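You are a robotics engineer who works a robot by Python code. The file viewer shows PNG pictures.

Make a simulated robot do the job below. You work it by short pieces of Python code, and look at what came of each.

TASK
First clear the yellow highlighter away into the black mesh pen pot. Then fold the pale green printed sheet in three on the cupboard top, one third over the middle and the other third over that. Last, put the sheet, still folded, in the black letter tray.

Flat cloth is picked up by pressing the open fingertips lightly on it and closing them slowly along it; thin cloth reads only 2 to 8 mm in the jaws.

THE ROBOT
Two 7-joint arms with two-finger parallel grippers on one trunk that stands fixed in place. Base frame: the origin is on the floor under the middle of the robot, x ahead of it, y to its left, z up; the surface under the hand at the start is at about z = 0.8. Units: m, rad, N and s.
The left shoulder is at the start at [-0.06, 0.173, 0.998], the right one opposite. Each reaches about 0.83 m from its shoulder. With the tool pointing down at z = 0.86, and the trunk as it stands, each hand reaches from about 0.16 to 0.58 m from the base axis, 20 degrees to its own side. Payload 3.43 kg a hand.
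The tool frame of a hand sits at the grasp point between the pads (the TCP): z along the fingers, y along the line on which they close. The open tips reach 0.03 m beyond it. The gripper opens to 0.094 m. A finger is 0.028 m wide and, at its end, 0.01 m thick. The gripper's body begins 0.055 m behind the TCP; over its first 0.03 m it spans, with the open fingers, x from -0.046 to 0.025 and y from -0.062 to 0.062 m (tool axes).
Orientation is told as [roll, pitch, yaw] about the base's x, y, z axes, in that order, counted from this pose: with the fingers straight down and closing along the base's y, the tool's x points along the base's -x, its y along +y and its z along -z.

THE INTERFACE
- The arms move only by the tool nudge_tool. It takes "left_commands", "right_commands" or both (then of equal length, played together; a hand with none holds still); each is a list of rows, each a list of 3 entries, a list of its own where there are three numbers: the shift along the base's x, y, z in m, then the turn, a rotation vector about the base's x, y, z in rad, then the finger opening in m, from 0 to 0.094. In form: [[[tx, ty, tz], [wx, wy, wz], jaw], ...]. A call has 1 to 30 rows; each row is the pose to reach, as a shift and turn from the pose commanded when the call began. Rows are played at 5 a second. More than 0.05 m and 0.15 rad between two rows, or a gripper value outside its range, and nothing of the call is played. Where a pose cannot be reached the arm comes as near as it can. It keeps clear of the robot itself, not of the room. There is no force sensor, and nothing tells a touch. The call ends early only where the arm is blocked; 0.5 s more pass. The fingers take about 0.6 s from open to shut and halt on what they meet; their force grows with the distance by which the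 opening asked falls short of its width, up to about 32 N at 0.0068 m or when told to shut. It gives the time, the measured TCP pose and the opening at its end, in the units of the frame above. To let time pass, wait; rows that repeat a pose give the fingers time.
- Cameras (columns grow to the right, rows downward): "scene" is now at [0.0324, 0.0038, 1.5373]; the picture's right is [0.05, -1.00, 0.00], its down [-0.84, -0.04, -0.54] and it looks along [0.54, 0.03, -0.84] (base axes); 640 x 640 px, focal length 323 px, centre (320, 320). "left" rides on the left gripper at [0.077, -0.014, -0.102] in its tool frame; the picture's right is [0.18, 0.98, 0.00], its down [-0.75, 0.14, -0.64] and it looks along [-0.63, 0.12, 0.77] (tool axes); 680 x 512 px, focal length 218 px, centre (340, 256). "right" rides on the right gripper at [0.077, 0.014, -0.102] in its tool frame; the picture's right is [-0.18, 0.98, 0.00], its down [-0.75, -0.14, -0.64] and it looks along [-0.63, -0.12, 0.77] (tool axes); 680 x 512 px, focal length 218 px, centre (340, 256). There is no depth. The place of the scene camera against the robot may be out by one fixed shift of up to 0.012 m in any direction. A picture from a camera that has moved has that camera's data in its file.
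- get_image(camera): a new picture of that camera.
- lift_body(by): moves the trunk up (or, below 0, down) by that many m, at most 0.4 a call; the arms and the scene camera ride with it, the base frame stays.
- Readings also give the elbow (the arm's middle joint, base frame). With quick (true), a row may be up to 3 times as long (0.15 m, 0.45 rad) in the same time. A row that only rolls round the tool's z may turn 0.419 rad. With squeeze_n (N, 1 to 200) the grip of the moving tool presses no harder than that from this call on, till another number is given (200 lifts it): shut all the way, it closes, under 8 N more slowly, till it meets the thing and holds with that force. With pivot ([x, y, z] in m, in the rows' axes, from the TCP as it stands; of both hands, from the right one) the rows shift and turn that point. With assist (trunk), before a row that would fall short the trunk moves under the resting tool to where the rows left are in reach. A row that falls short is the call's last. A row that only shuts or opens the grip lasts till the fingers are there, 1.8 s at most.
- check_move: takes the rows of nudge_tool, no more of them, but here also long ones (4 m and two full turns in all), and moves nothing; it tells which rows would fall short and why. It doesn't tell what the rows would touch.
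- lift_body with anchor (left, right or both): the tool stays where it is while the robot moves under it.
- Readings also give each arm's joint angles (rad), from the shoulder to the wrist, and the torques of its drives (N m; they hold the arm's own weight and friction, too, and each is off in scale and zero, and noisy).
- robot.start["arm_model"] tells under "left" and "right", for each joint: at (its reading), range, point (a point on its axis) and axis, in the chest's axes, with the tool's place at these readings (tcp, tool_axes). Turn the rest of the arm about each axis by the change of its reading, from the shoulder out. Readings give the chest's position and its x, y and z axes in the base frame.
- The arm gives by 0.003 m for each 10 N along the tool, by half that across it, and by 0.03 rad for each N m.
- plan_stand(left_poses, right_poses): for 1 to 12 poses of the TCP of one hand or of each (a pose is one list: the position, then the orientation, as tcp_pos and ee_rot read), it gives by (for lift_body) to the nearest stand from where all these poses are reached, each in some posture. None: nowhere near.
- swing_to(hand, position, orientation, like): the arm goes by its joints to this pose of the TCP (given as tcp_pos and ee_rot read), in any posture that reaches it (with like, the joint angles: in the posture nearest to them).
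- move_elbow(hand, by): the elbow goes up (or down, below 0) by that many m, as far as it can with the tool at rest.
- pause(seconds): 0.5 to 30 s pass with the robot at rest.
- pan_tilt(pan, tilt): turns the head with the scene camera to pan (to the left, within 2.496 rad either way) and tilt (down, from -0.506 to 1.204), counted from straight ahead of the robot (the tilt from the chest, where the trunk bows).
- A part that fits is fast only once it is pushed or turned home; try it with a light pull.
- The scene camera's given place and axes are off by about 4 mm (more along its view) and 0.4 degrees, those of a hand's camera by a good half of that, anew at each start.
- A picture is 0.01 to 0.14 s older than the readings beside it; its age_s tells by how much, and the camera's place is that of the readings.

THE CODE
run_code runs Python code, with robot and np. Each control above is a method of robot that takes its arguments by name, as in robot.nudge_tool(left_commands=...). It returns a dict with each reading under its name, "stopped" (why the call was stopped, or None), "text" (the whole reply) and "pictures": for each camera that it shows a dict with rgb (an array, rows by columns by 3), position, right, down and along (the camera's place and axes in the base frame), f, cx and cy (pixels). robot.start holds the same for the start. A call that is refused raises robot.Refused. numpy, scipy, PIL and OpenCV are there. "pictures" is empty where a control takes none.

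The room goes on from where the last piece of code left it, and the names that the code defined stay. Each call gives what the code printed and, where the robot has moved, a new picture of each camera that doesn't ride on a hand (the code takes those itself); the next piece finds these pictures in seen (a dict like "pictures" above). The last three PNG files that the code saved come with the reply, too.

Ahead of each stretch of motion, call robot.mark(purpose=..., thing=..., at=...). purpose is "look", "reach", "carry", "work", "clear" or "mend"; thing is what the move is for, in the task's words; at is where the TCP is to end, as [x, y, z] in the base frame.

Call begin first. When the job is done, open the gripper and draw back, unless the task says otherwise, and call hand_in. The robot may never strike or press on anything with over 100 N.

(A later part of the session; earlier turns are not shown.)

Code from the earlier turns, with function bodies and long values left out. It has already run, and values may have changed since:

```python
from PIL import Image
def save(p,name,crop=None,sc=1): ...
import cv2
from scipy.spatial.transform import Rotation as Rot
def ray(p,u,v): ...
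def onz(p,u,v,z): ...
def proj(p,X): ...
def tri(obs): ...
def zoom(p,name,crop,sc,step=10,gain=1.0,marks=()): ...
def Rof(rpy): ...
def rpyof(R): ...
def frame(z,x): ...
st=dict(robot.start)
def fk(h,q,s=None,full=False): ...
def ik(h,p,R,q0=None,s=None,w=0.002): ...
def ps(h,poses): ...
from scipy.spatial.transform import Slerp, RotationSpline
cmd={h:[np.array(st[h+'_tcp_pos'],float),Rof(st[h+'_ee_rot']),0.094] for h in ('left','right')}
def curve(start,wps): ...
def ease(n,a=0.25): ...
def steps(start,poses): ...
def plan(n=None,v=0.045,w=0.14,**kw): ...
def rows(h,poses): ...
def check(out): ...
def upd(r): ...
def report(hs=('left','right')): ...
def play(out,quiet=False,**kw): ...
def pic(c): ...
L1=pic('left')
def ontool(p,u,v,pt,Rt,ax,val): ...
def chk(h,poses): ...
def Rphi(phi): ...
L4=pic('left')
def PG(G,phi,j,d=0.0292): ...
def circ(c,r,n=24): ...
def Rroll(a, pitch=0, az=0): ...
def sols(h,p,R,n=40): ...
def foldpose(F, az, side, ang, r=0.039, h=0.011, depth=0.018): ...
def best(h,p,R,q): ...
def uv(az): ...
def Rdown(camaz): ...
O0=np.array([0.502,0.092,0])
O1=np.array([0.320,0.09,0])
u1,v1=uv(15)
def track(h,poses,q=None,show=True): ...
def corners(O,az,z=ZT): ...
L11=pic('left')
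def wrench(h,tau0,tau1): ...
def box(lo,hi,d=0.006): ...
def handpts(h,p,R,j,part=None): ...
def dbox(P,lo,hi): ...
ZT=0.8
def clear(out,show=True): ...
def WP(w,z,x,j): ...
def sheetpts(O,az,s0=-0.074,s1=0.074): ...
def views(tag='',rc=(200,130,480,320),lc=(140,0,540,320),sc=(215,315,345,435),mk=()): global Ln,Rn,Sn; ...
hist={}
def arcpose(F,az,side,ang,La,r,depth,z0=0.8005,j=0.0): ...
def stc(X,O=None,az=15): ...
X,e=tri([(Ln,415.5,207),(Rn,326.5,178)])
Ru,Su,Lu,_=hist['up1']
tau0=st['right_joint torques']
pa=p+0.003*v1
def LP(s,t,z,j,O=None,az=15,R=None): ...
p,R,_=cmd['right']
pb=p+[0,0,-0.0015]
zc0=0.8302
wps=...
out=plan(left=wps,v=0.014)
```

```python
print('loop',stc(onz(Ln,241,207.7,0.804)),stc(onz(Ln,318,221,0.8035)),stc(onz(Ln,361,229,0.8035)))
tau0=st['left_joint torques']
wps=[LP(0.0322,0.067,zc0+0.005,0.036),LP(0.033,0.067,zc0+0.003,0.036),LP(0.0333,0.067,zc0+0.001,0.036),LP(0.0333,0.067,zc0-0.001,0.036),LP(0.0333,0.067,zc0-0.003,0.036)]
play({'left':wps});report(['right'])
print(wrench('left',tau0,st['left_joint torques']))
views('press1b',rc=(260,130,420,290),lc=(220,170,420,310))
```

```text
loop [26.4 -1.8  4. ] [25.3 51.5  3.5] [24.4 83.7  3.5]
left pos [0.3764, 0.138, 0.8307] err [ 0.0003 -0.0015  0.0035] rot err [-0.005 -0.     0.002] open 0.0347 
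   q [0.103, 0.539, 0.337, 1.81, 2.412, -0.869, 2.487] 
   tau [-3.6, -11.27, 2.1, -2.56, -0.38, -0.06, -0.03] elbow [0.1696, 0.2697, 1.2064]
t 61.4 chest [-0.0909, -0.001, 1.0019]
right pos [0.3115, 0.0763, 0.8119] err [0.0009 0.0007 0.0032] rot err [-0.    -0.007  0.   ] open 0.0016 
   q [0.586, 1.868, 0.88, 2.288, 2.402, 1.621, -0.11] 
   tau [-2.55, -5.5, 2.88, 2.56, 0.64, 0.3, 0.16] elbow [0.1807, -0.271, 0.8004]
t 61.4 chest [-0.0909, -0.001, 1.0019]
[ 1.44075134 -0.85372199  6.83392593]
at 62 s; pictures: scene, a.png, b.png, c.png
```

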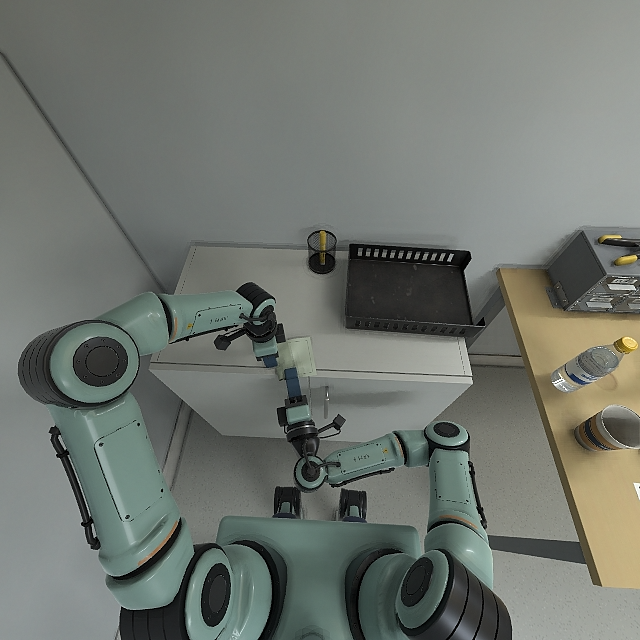

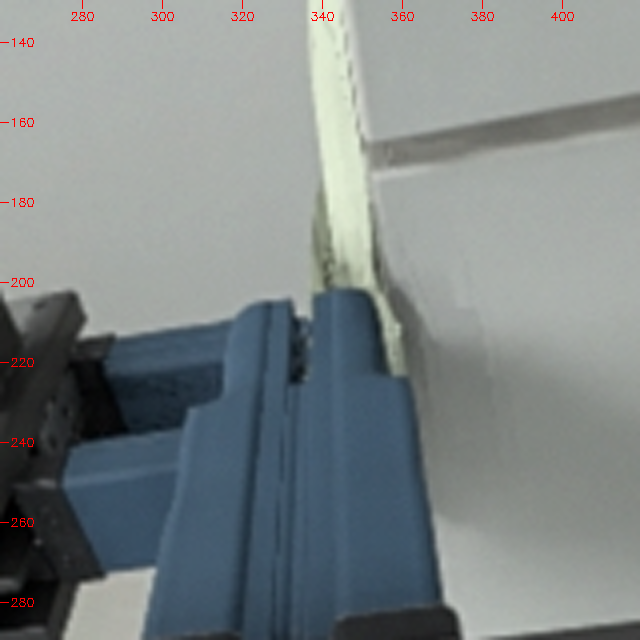

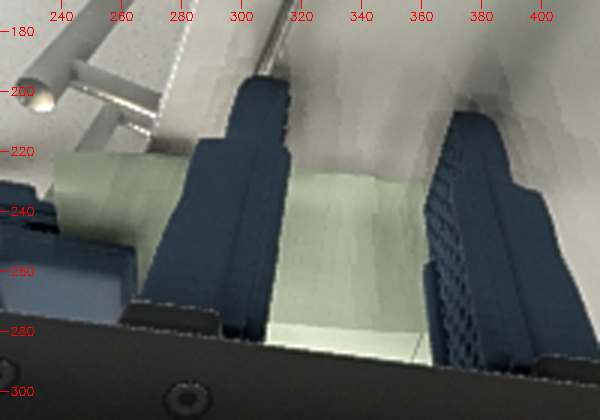

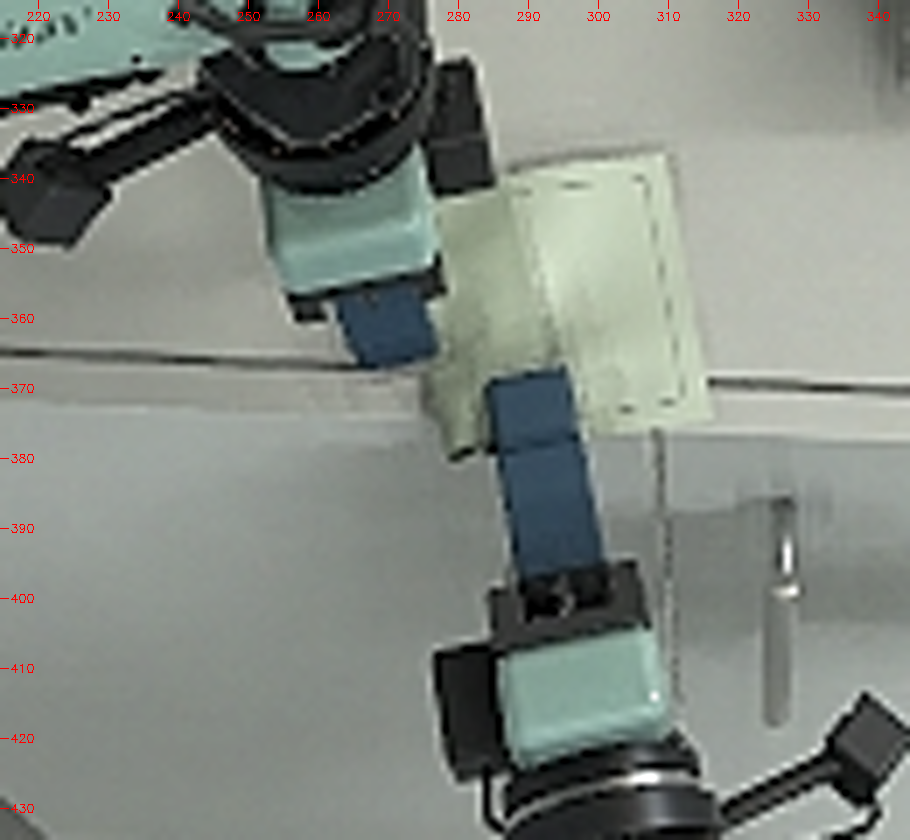

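```python
for z in (0.801,0.804,0.807): print('loop',stc(onz(Ln,238,221,z)),stc(onz(Ln,280,222,z)),stc(onz(Ln,318,226.5,z)),stc(onz(Ln,361,230,z)))
print(stc(st['left_tcp_pos']))
u,v=uv(15)
mk=[np.array([O1[0],O1[1],0.801])+s*v+t*u for s in (0.0185,0.025) for t in (0,0.02,0.04,0.06,0.07,0.08,0.105)]
zoom(Ln,'a.png',(220,180,400,300),8,step=10,gain=1.5,marks=mk)
zoom(Rn,'b.png',(270,70,400,290),5,step=10,gain=1.1)
zoom(Sn,'c.png',(255,325,325,390),14,step=10,gain=1.3)
```

```text
loop [20.  -2.8  1. ] [24.6 25.6  1. ] [25.8 51.9  1. ] [28.6 82.3  1. ]
loop [22.1 -1.6  4. ] [26.6 26.2  4. ] [27.8 51.9  4. ] [30.5 81.6  4. ]
loop [24.2 -0.3  7. ] [28.6 26.8  7. ] [29.8 51.9  7. ] [32.4 80.9  7. ]
[31.8 66.9 30.7]
at 62 s; pictures: a.png, b.png, c.png
```

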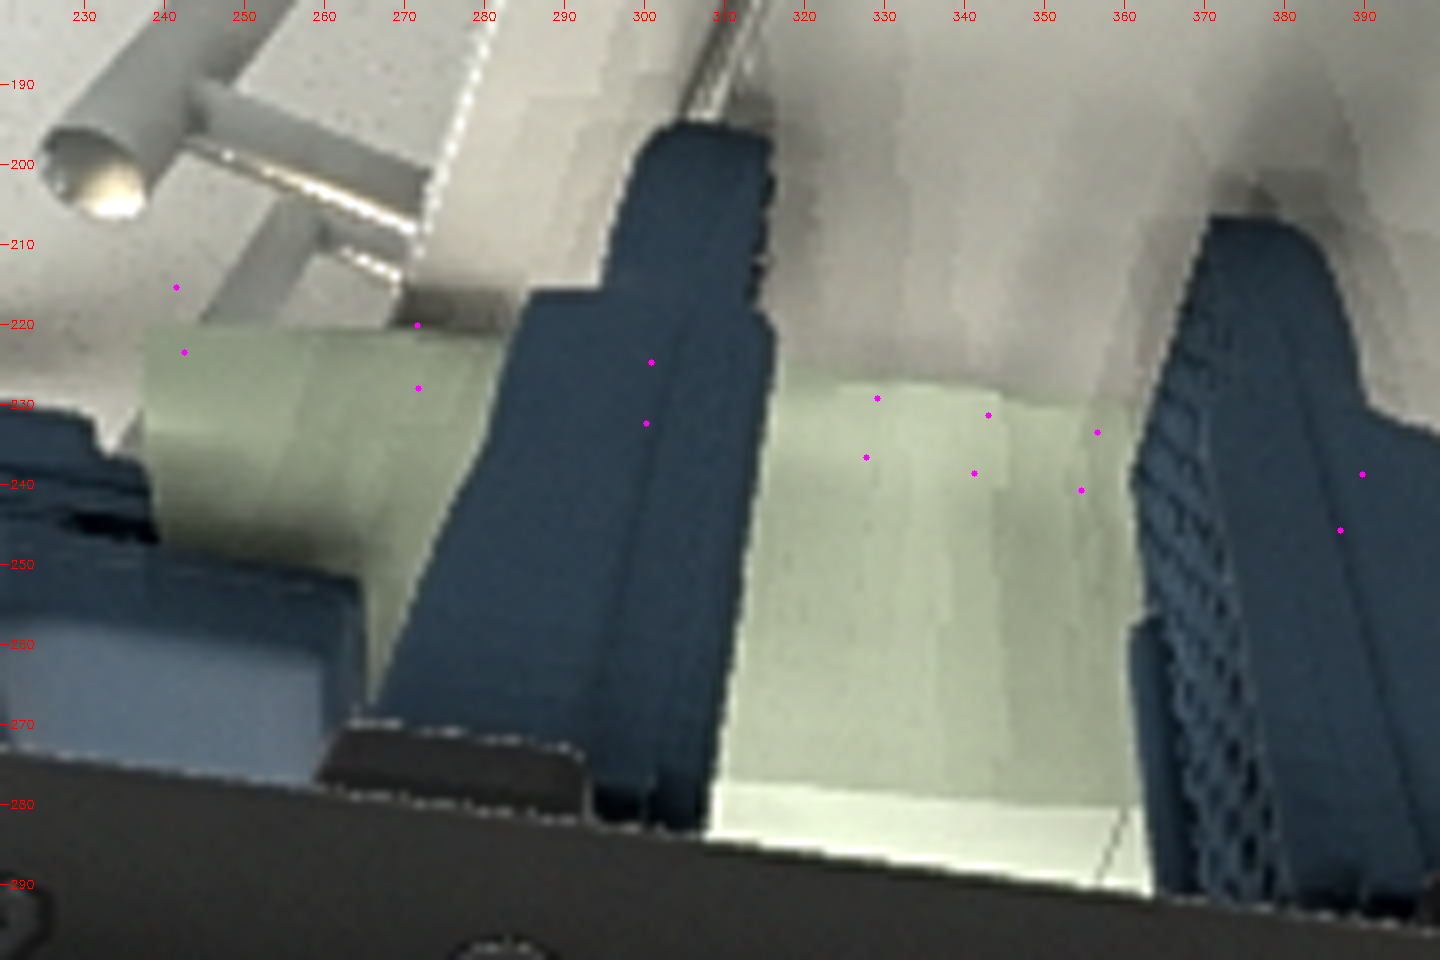

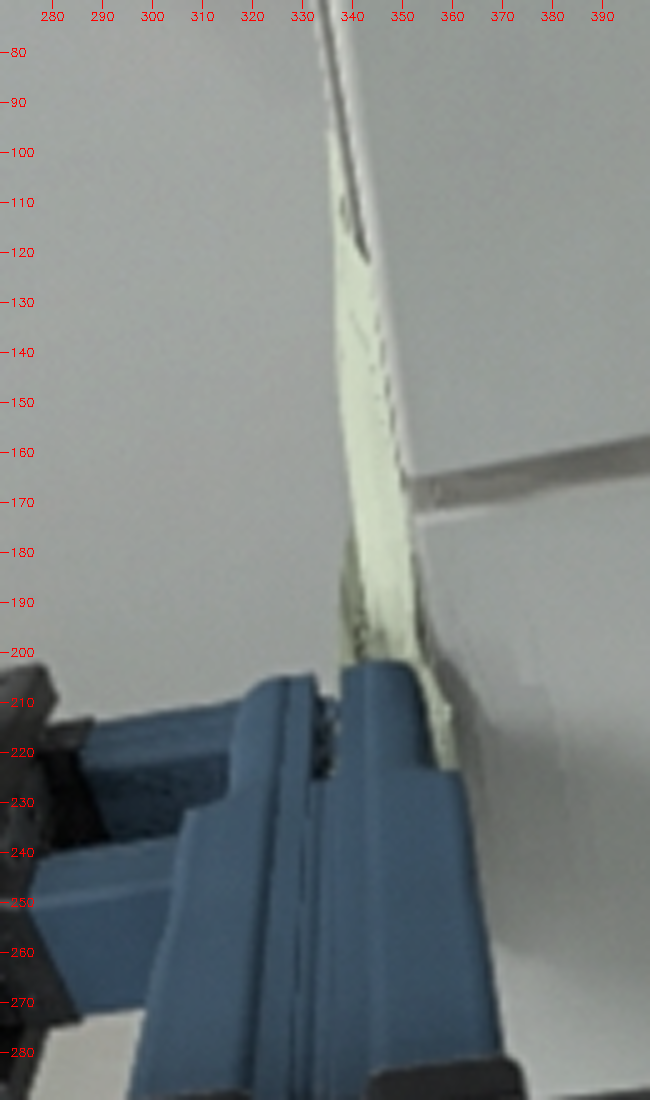

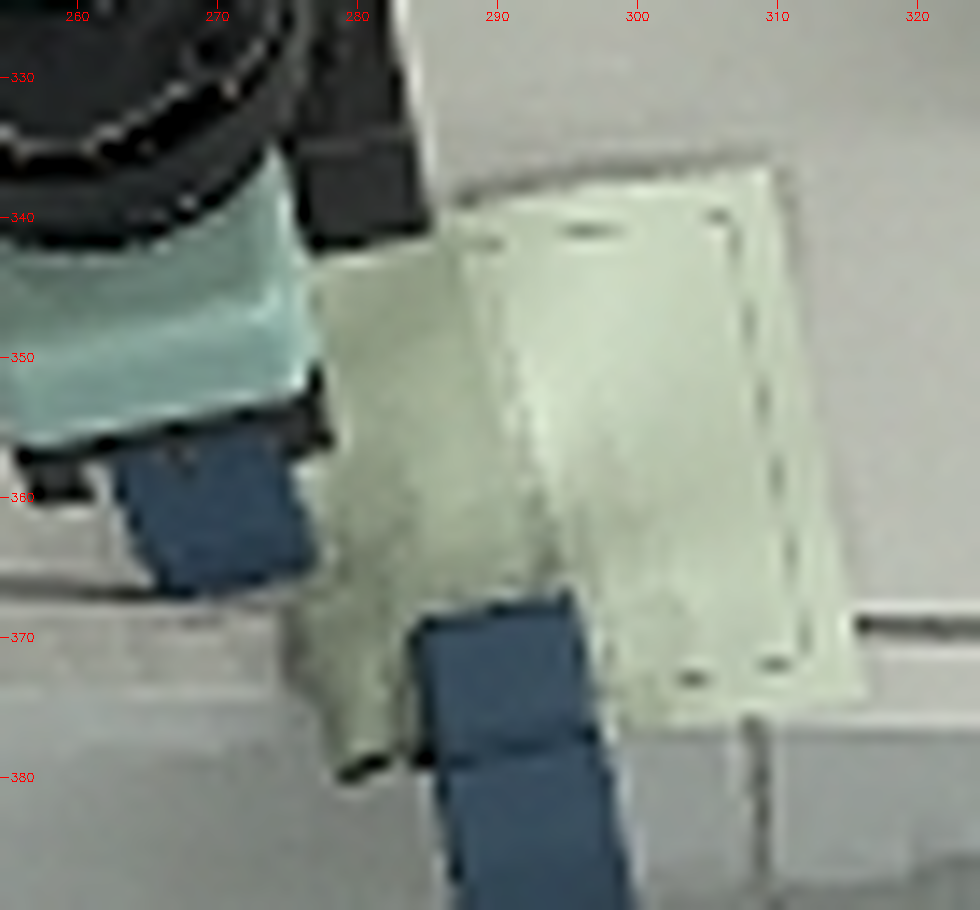

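```python
p,R,_=cmd['right']
pa=p.copy();pa[2]=0.8135;pb=p.copy();pb[2]=0.8158
pe=pb-0.024*u1-0.03*v1
out={'right':[(pa,R,0.0),(pb,R,0.007),(pb,R,0.007),(pb-0.004*u1-0.003*v1,R,0.007),(pb-0.012*u1-0.009*v1,R,0.007),(pb-0.02*u1-0.018*v1,R,0.007),(pb-0.0235*u1-0.026*v1,R,0.007),(pe,R,0.007)]}
check(out);clear(out)
robot.mark(purpose='clear',thing='pale green printed sheet',at=list(map(float,pe)))
play(out);report(['left'])
views('rel1',rc=(260,110,420,300),lc=(220,170,420,310),sc=(235,320,335,410))
```

```text
8 rows: every row is in reach
clear mm hands [21, 21, 21, 26, 36, 48, 55, 56] 
 cupboard [3, 2, 2, 2, 2, 2, 2, 2] tray 0.15 handles 0.039
right pos [0.2952, 0.0393, 0.8158] err [-0.     -0.0011  0.    ] rot err [-0.002  0.     0.   ] open 0.0073 
   q [0.686, 1.805, 0.819, 2.412, 2.374, 1.637, -0.108] 
   tau [-3.25, -7.49, 4.98, 4.41, -1.19, -0.12, 0.04] elbow [0.1691, -0.3027, 0.8092]
t 63.6 chest [-0.0906, -0.001, 1.0018]
left pos [0.3763, 0.1381, 0.8304] err [ 0.0002 -0.0014  0.0032] rot err [-0.005 -0.002  0.002] open 0.0349 
   q [0.101, 0.538, 0.335, 1.813, 2.41, -0.864, 2.491] 
   tau [-4.2, -11.23, 1.99, -3.09, -0.28, -0.16, -0.04] elbow [0.1674, 0.2698, 1.2057]
t 63.6 chest [-0.0906, -0.001, 1.0018]
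at 64 s; pictures: scene, a.png, b.png, c.png
```

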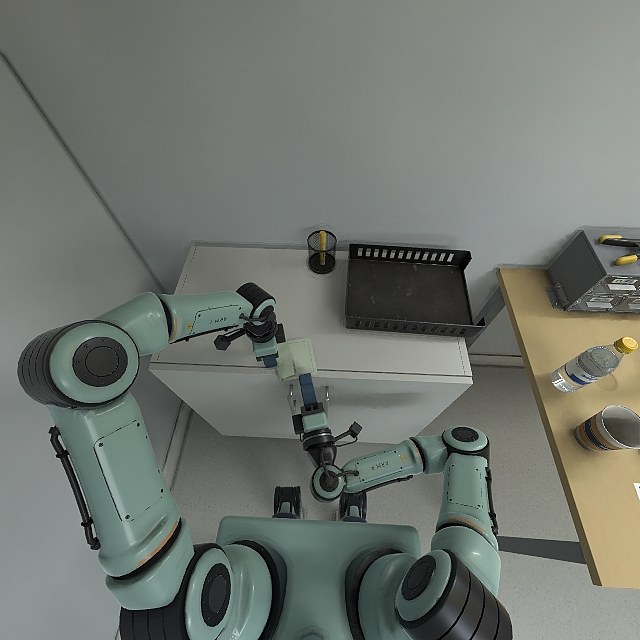

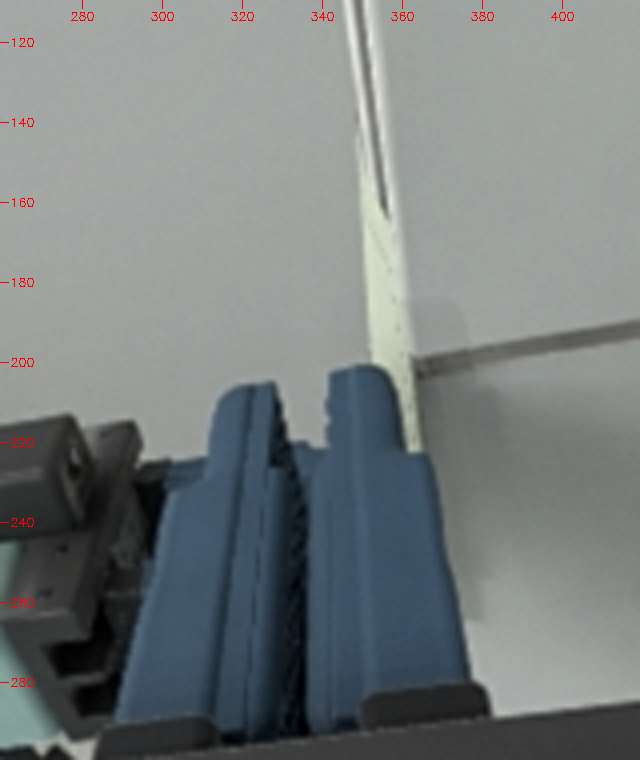

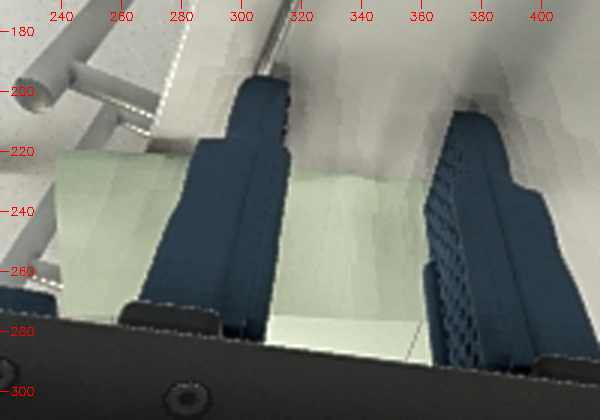

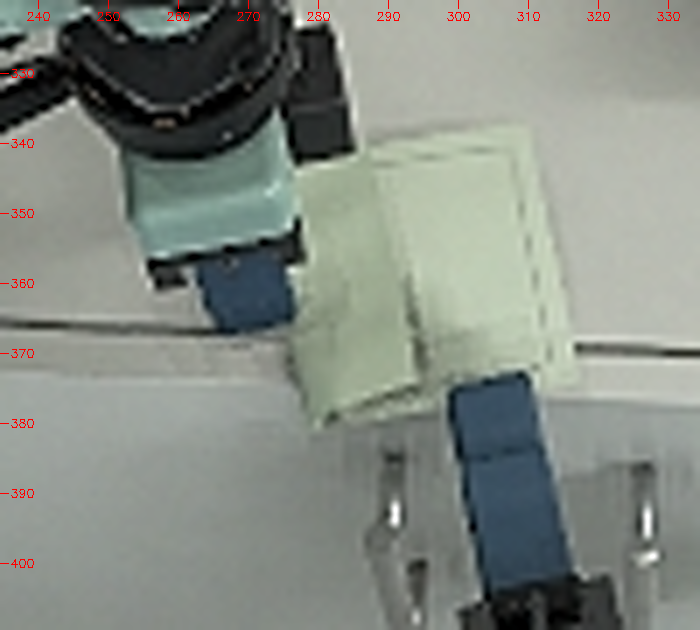

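```python
def rect(p,z,O=None,az=15,srange=(-0.09,0.06),trange=(-0.02,0.125),ppm=6000,name=None,gain=1.3):
    O=O1 if O is None else O;u,v=uv(az)
    ss=np.arange(srange[1],srange[0],-1/ppm);tt=np.arange(trange[1],trange[0],-1/ppm)
    Sg,Tg=np.meshgrid(ss,tt);X=np.array([O[0],O[1],z])+Sg[...,None]*v+Tg[...,None]*u
    d=X-p['position'];w=d@p['along']
    U=(p['cx']+p['f']*(d@p['right'])/w).astype(np.float32);V=(p['cy']+p['f']*(d@p['down'])/w).astype(np.float32)
    a=cv2.remap(p['rgb'],U,V,cv2.INTER_CUBIC);a=np.clip(a*gain,0,255).astype(np.uint8)
    for s in np.arange(-0.15,0.15,0.01):
        x=int((srange[1]-s)*ppm);cv2.line(a,(x,0),(x,10),(255,0,0),1);cv2.putText(a,str(int(round(s*1000))),(x-12,22),0,0.4,(255,0,0),1)
        for t in np.arange(-0.05,0.2,0.01): cv2.circle(a,(x,int((trange[1]-t)*ppm)),1,(255,0,0),-1)
    for t in np.arange(-0.05,0.2,0.01):
        y=int((trange[1]-t)*ppm);cv2.putText(a,str(int(round(t*1000))),(2,y+4),0,0.4,(255,0,0),1)
    if name: Image.fromarray(a).save(name)
    return a
def avgpic(c,n=4):
    ps_=[pic(c) for i in range(n)];p=dict(ps_[0]);p['rgb']=np.mean([q['rgb'] for q in ps_],0).astype(np.uint8);return p
Sa=avgpic('scene')
rect(Sa,0.802,name='a.png');rect(Ln,0.802,name='b.png',gain=1.5);rect(hist['pinch1'][1],0.801,name='c.png')
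```

```text
at 64 s; pictures: a.png, b.png, c.png
```

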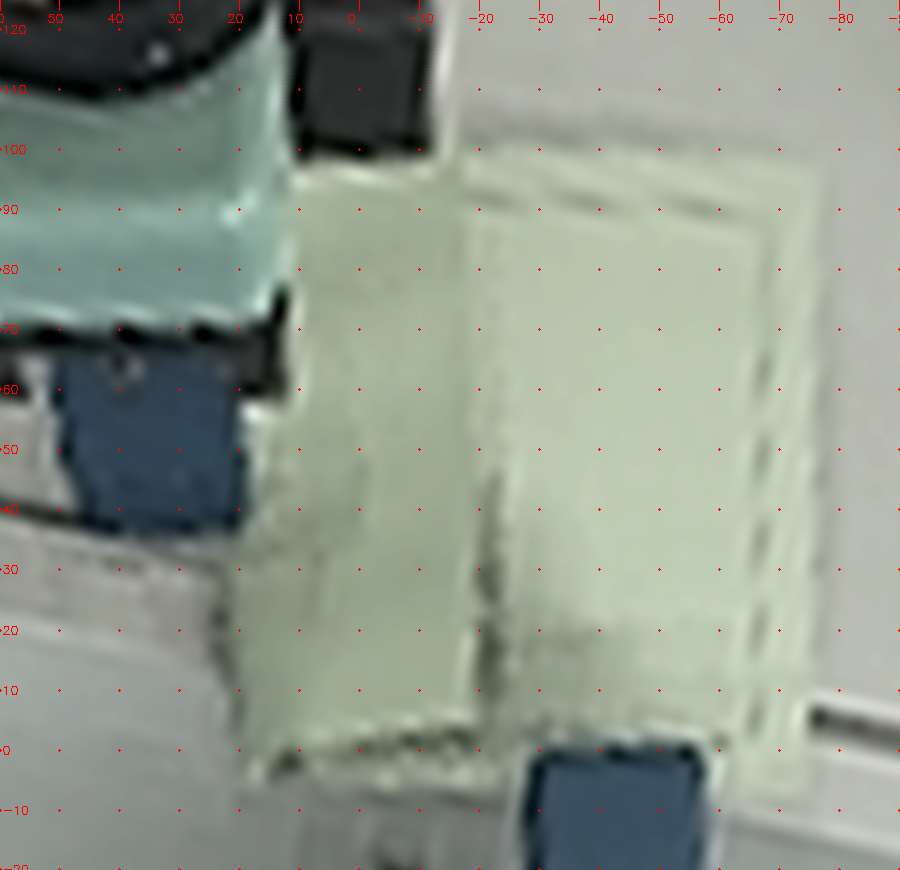

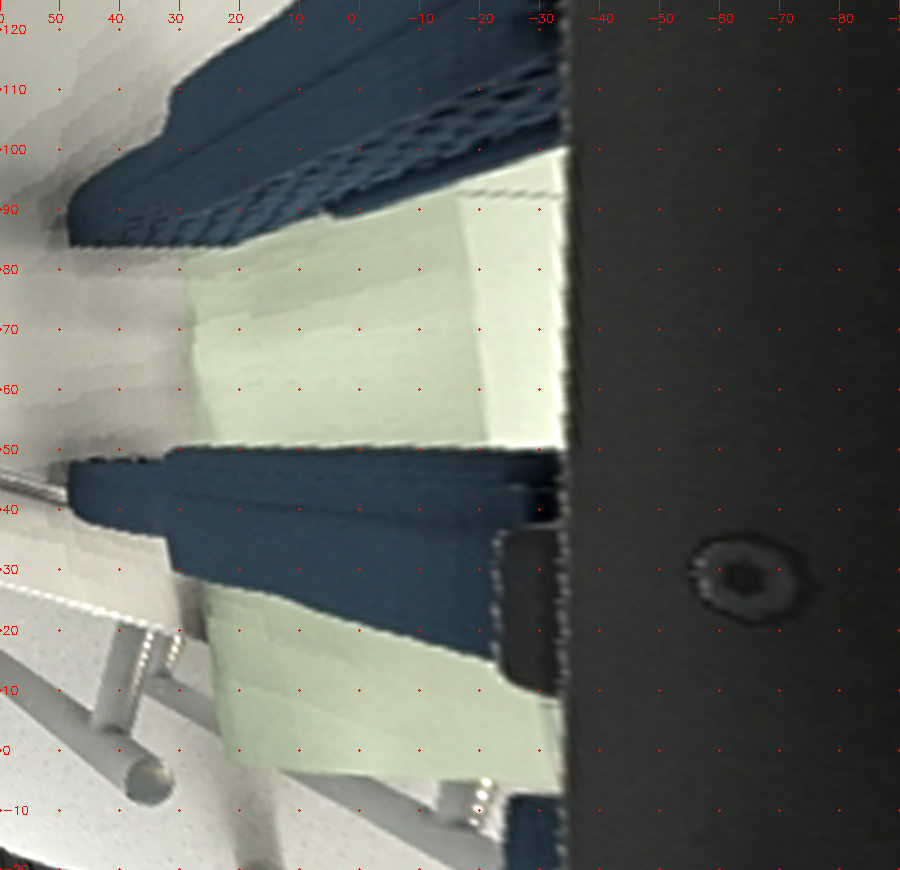

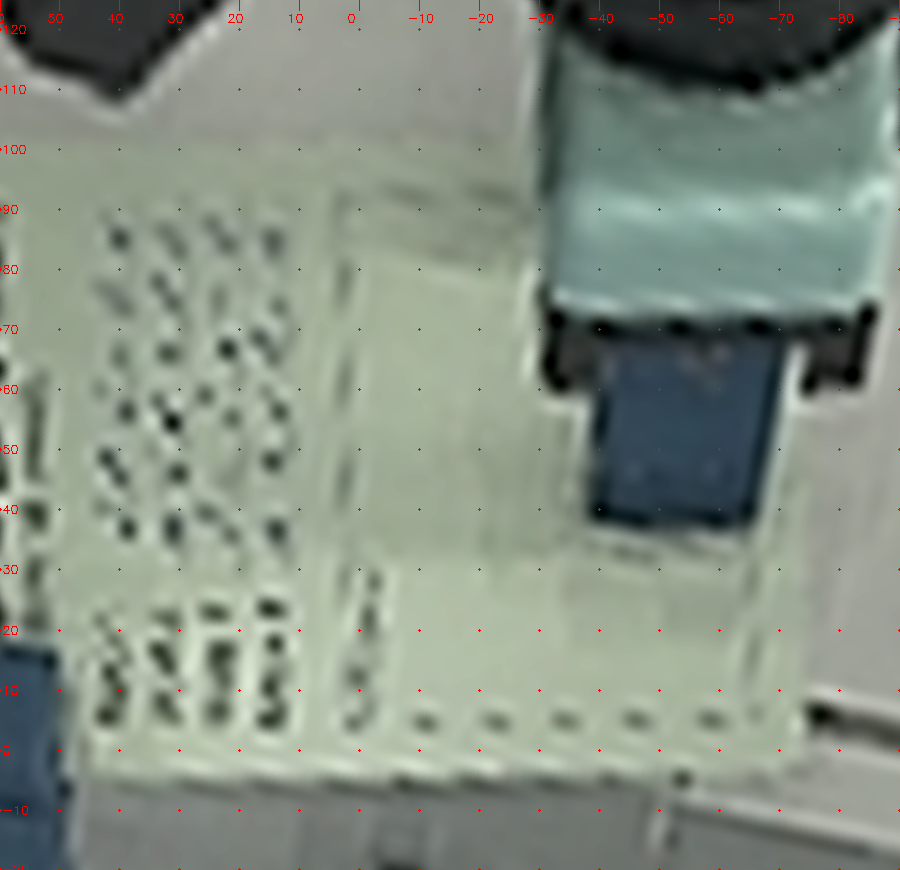

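```python
wps=[LP(0.0333,0.067,zc0+0.001,0.036),LP(0.0333,0.067,zc0+0.005,0.036),LP(0.034,0.068,zc0+0.011,0.036),LP(0.035,0.070,zc0+0.018,0.036)]
robot.mark(purpose='clear',thing='pale green printed sheet',at=list(map(float,wps[-1][0])))
play({'left':wps})
views('lift1',rc=(260,110,420,300),lc=(200,150,440,310),sc=(235,320,335,410))
```

```text
left pos [0.3789, 0.1399, 0.848] err [ 0.0003 -0.002  -0.0002] rot err [ 0.001 -0.002  0.004] open 0.0352 
   q [0.101, 0.51, 0.349, 1.792, 2.435, -0.909, 2.466] 
   tau [-5.74, -13.93, 4.05, -4.82, 0.03, -0.24, -0.06] elbow [0.1598, 0.2702, 1.2152]
t 64.8 chest [-0.0902, -0.0008, 1.0018]
at 65 s; pictures: scene, a.png, b.png, c.png
```

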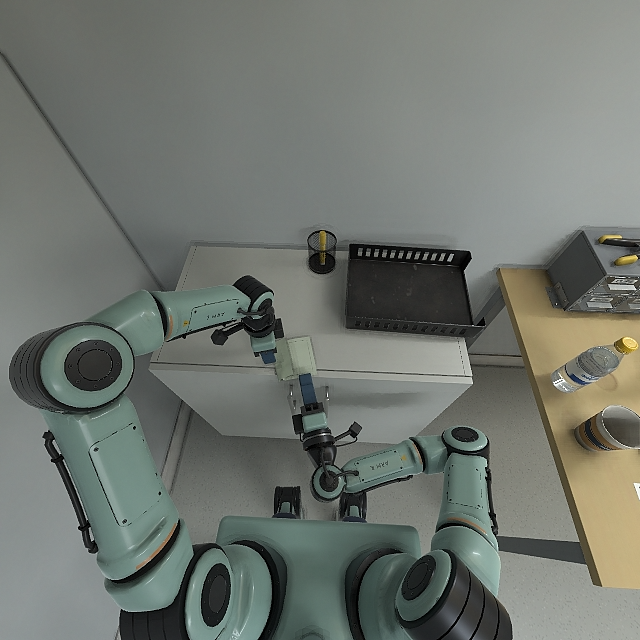

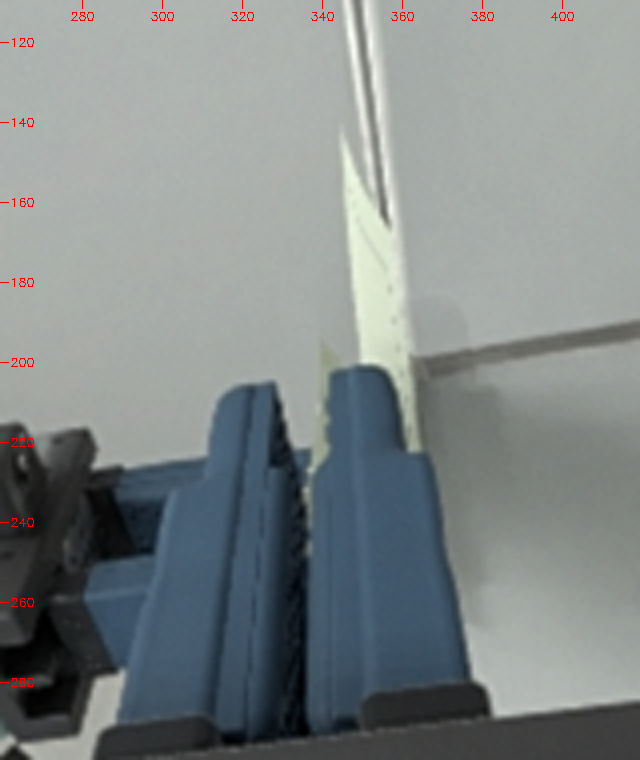

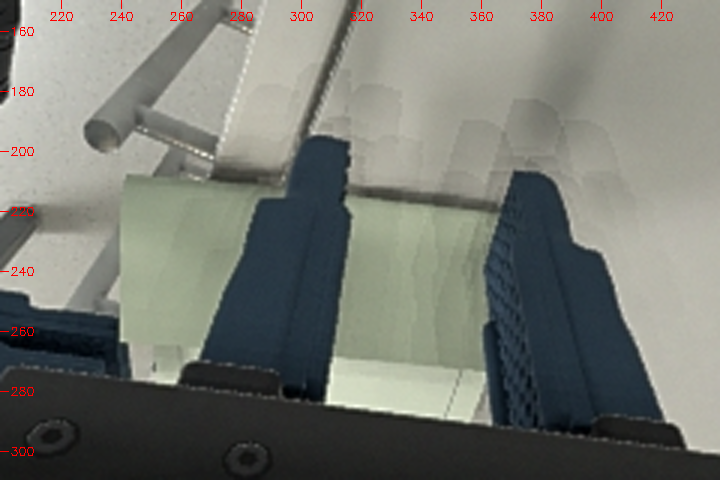

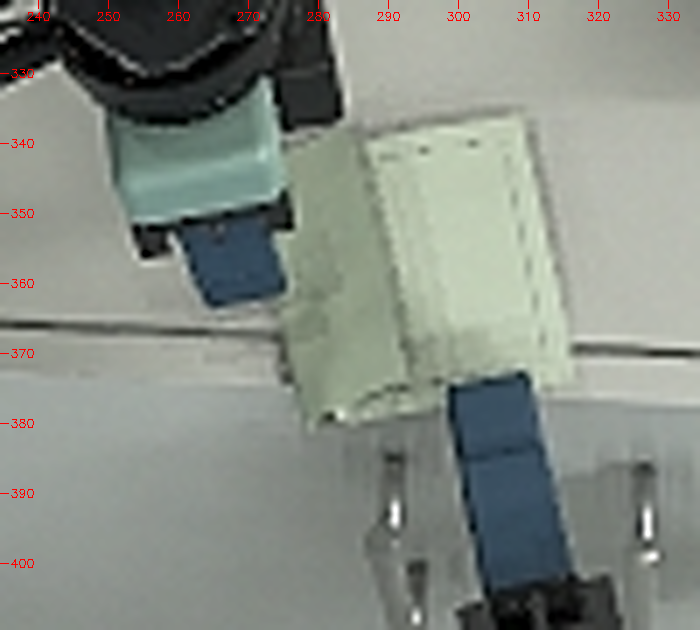

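```python
Sa=avgpic('scene');La=avgpic('left')
rect(Sa,0.802,name='a.png');rect(La,0.802,name='b.png',gain=1.5)
for nm,o in (('flap far',[(Rn,339.5,194),(Sa,285,337.5)]),('flap front',[(La,239.3,263),(Sa,293,374)]),('base back right',[(Rn,344.5,140),(Sa,309.5,335.5)])):
    X,e=tri(o);print(nm,stc(X),e)
zoom(La,'c.png',(220,180,400,300),8,step=10,gain=1.5)
```

```text
flap far [-13.2  99.5  21.5] [array([0.1, 0.4]), array([ 0.1, -0.1])]
flap front [-16.6  -2.1  21.4] [array([-0.7, -0.8]), array([ 0.1, -0.3])]
base back right [-72.1  98.9   7.1] [array([-1.4, -4.1]), array([-1.4,  0.7])]
at 65 s; pictures: a.png, b.png, c.png
```

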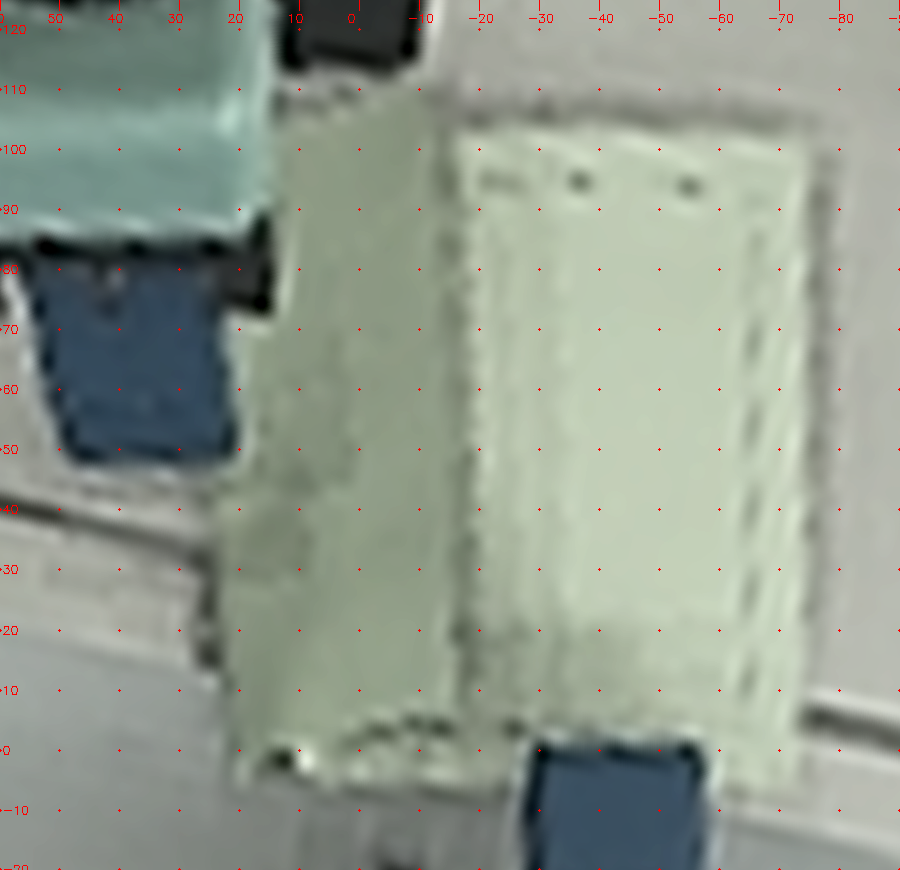

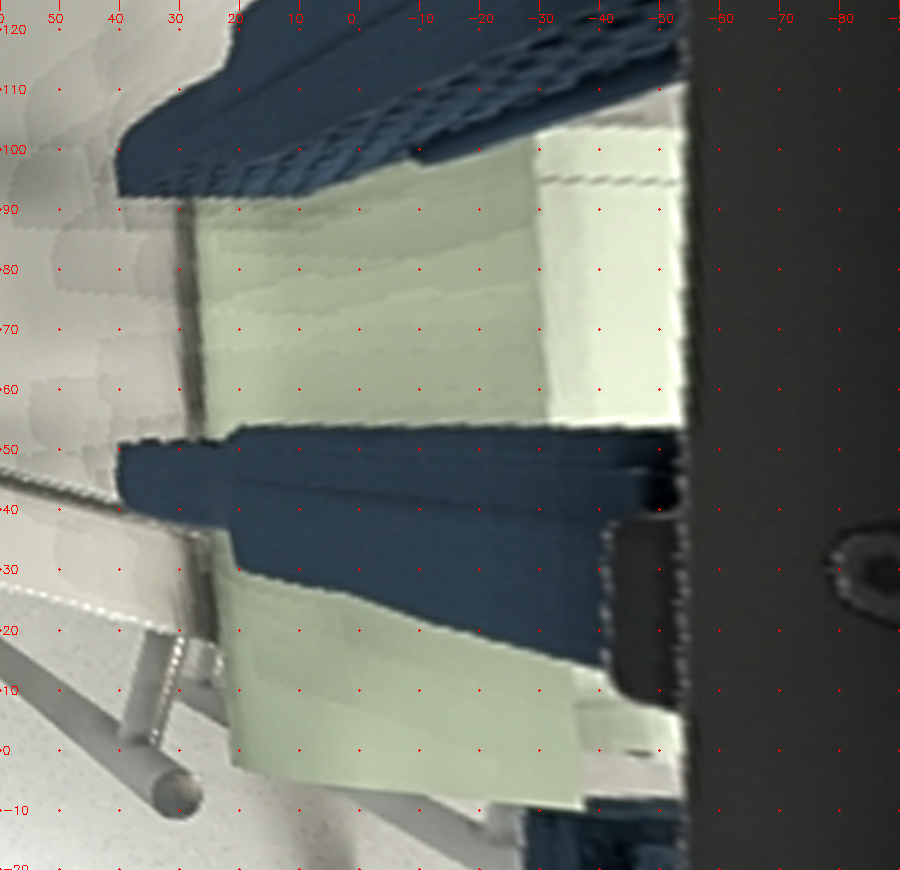

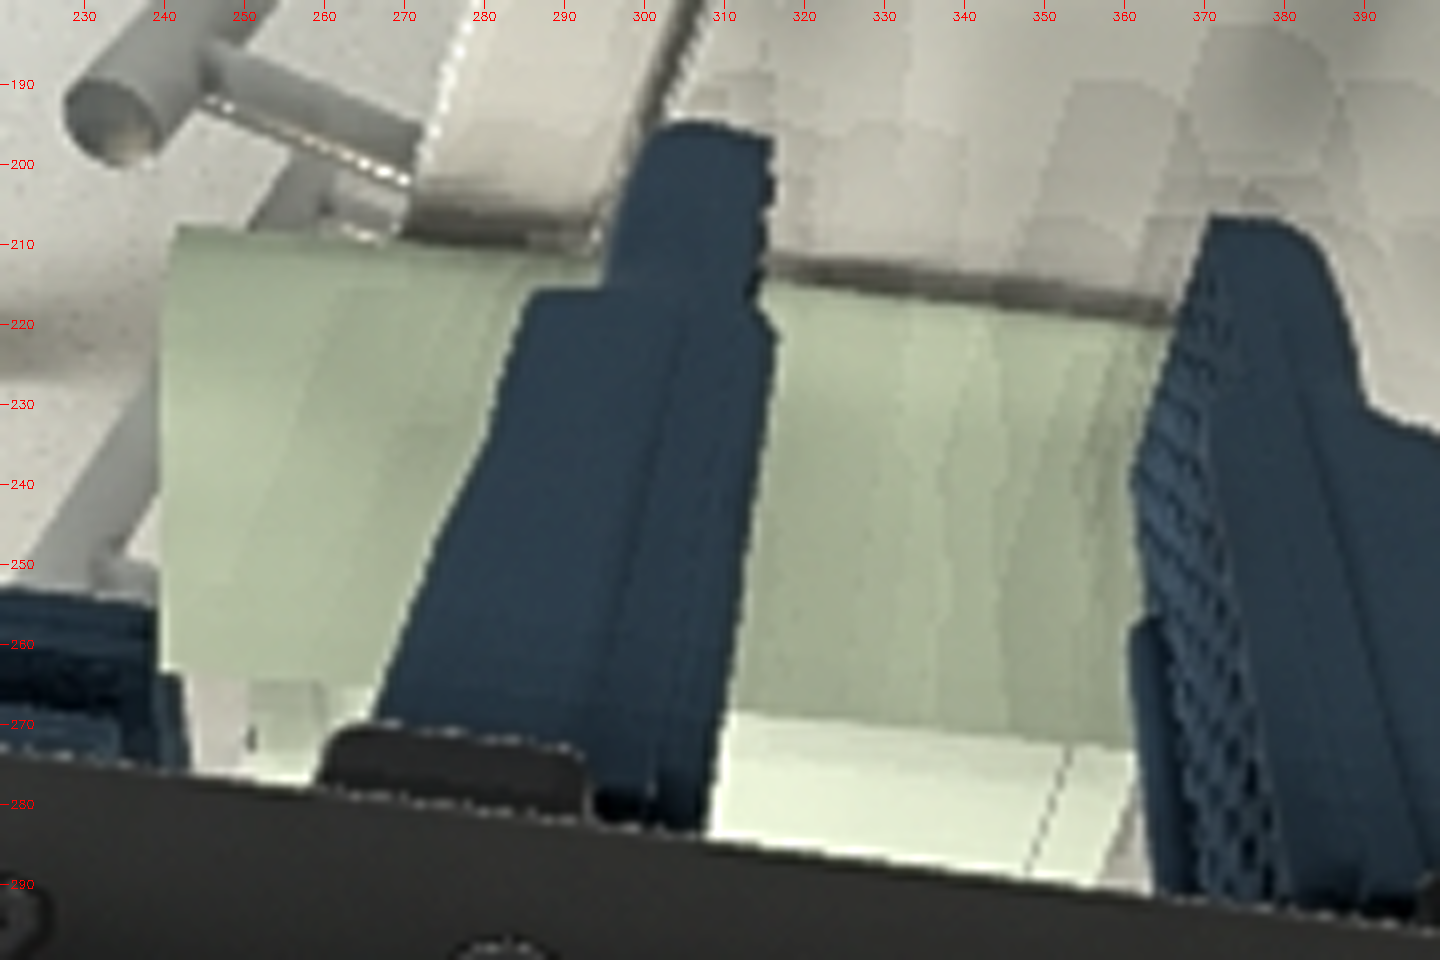

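```python
for az in (6,9,12):
  for yo in (0.07,0.09):
    u,v=uv(az)
    Ox=0.3255-0.078*np.sin(np.radians(az))-0.018*np.cos(np.radians(az))
    O=np.array([Ox,yo,0]);F=O-0.0265*v
    sh=0.340-(Ox-0.022*np.sin(np.radians(az))+0.018*np.cos(np.radians(az)))
    pin=arcpose(F,az,-1,0,0.044,0.0375,0.018)
    P=[(pin[0]-0.032*v,pin[1]),pin[:2],arcpose(F,az,-1,25,0.044,0.0375,0.018)[:2]]+[arcpose(F+[sh,0,0],az,-1,a,La,0.0375,0.018)[:2] for a,La in ((40,.044),(70,.044),(100,.044),(130,.042),(160,.035),(175,.025))]
    P+=[arcpose(F+[sh,0,0],az,-1,180,0.018,0.0375,0.018)[:2]]
    print(az,yo,round(Ox,4),round(sh,4),chk('right',P[:-2]),'|',chk('right',P)[:150])
    print('   ',track('right',P,show=False).round(2))
```

```text
6 0.07 0.2994 0.025 every row is in reach | every row is in reach
    [ 0.28  1.68  0.78  2.22  2.63  1.98 -2.97]
6 0.09 0.2994 0.025 every row is in reach | every row is in reach
    [ 0.23  1.71  0.8   2.17  2.66  1.98 -2.97]
9 0.07 0.2955 0.0301 every row is in reach | every row is in reach
    [ 0.26  1.65  0.75  2.24  2.66  1.98 -2.95]
9 0.09 0.2955 0.0301 every row is in reach | every row is in reach
    [ 0.22  1.69  0.78  2.19  2.67  1.98 -2.96]
12 0.07 0.2917 0.0353 every row is in reach | every row is in reach
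    [ 0.19  1.54  0.67  2.26  2.75  1.98 -2.8 ]
12 0.09 0.2917 0.0353 every row is in reach | every row is in reach
    [ 0.14  1.57  0.69  2.21  2.77  1.98 -2.81]
at 65 s; pictures: scene
```

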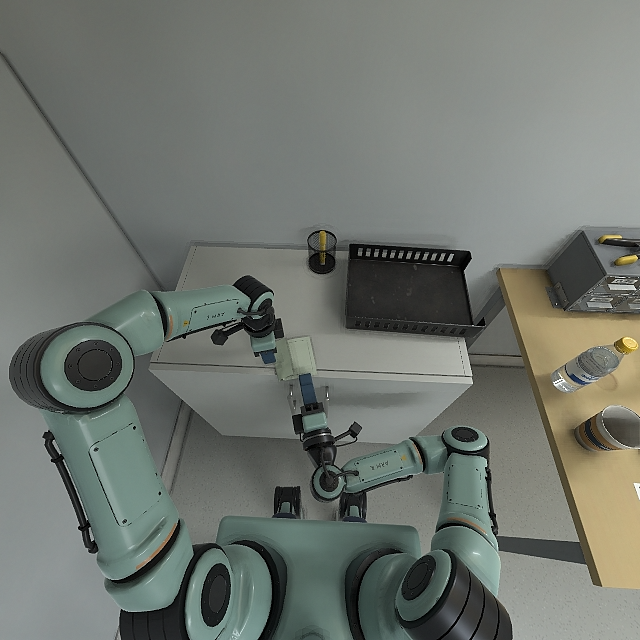

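```python
def tf(P,Oa,aza,Ob,azb):
    Rz=Rot.from_euler('z',azb-aza,degrees=True).as_matrix()
    return (Rz@(P[0]-Oa)+Ob,Rz@P[1],P[2])
OA=O1-0.0733*v1-0.0045*u1+0.074*uv(13.5)[1];azA=13.5
OB=np.array([0.2982,0.085,0]);azB=7;OC=np.array([0.329,0.075,0]);azC=15
cmd['left'][0]=cmd['left'][0]+np.array([0.0003,-0.0012,0])
Rh=Rdown(101)
HA=LP(0.034,0.0785,zc0-0.002,0.026,R=Rh)
pin2=arcpose(OB-0.0265*uv(azB)[1],azB,-1,0,0.044,0.0375,0.018,z0=0.7998)
pre2=(pin2[0]+[-0.003,-0.034,0],pin2[1],0.028)
p,R,j=cmd['right']
out=plan(left=[LP(0.0335,0.0775,zc0+0.010,0.026,R=Rh),LP(0.034,0.0785,zc0+0.004,0.026,R=Rh),HA],right=[(np.array([0.290,0.012,0.815]),Slerp([0,1],Rot.from_matrix([R,pre2[1]]))(0.5).as_matrix(),0.009),pre2],n=8,v=0.015)
check(out);clear(out);print(OA,pin2[0],pre2[0])
robot.mark(purpose='reach',thing='pale green printed sheet',at=list(map(float,HA[0])))
play(out)
views('hold2',rc=(260,110,420,300),lc=(200,150,440,310),sc=(235,320,335,410))
rect(Ln,0.802,name='b.png',gain=1.5)
```

```text
8 rows: every row is in reach
clear mm hands [69, 79, 82, 86, 90, 95, 100, 102] 
 cupboard [2, 4, 5, 5, 6, 2, -1, -2] tray 0.134 handles 0.048
[0.31734981 0.08998833 0.        ] [0.29408908 0.02001461 0.79980065] [ 0.29108908 -0.01398539  0.79980065]
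left pos [0.3872, 0.1435, 0.8303] err [0.0002 0.0003 0.0021] rot err [ 0.001 -0.003 -0.001] open 0.0269 
   q [0.117, 0.56, 0.347, 1.763, 2.409, -0.892, 2.393] 
   tau [-4.86, -12.0, 3.03, -3.18, -0.04, 0.1, -0.04] elbow [0.1721, 0.2727, 1.2025]
right pos [0.2903, -0.014, 0.7996] err [-0.0008 -0.     -0.0002] rot err [-0.003  0.002  0.001] open 0.0287 
   q [0.801, 1.791, 0.742, 2.44, 2.279, 1.723, -0.077] 
   tau [-3.54, -6.36, 4.57, 4.19, -1.23, 0.08, -0.07] elbow [0.1436, -0.3327, 0.804]
t 66.9 chest [-0.0905, -0.0008, 1.0018]
at 67 s; pictures: scene, a.png, c.png, b.png
```

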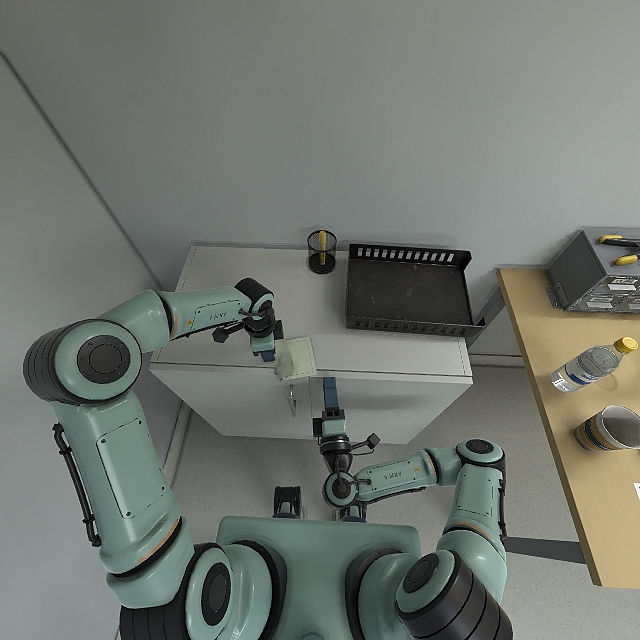

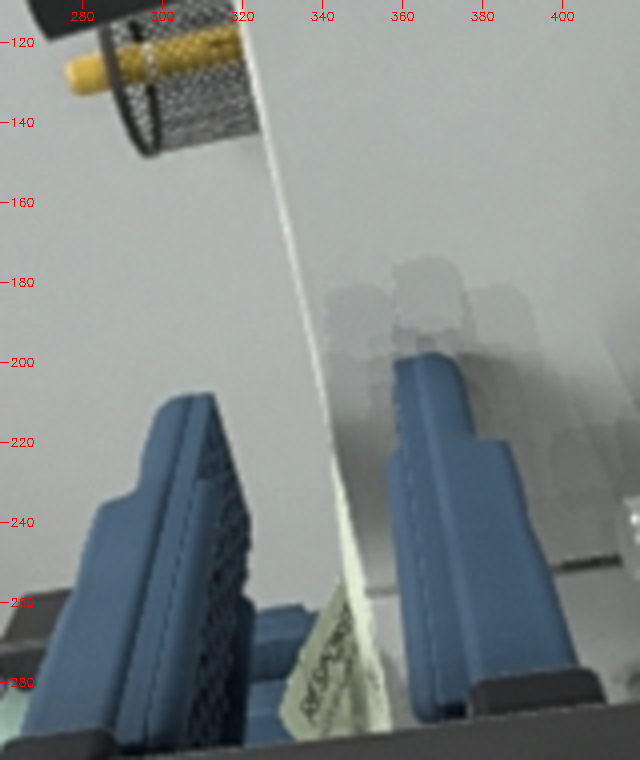

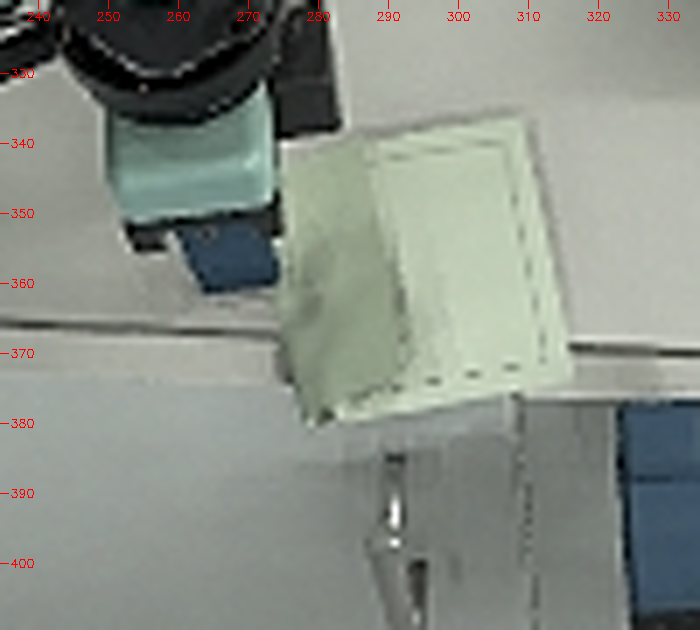

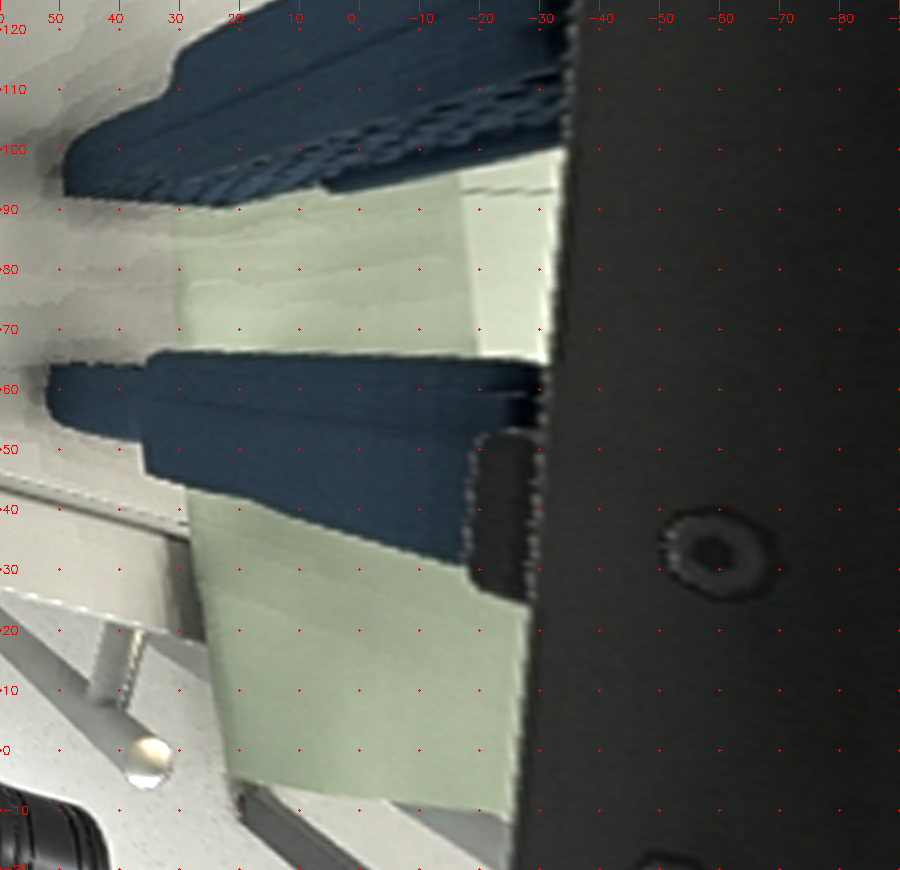

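```python
Rh=Rdown(108.3);HA=LP(0.0352,0.0785,zc0-0.0022,0.026,R=Rh)
robot.mark(purpose='mend',thing='pale green printed sheet',at=list(map(float,HA[0])))
o=[LP(0.034,0.0785,zc0+0.004,0.026,R=Rdown(101)),LP(0.034,0.0785,zc0+0.008,0.026,R=Rdown(104)),LP(0.0348,0.0785,zc0+0.007,0.026,R=Rh),LP(0.0352,0.0785,zc0+0.002,0.026,R=Rh),HA]
play({'left':o})
La=pic('left');rect(La,0.802,name='a.png',gain=1.5)
Sa=avgpic('scene');rect(Sa,0.802,name='b.png')
```

```text
left pos [0.3865, 0.1459, 0.8299] err [-0.0002  0.0016  0.0019] rot err [ 0.    -0.004  0.003] open 0.0269 
   q [0.099, 0.553, 0.319, 1.765, 2.424, -0.881, 2.51] 
   tau [-4.59, -11.04, 2.93, -3.4, 0.02, 0.11, -0.07] elbow [0.1701, 0.2706, 1.204]
t 68.2 chest [-0.0906, -0.0008, 1.0019]
at 68 s; pictures: scene, a.png, b.png
```

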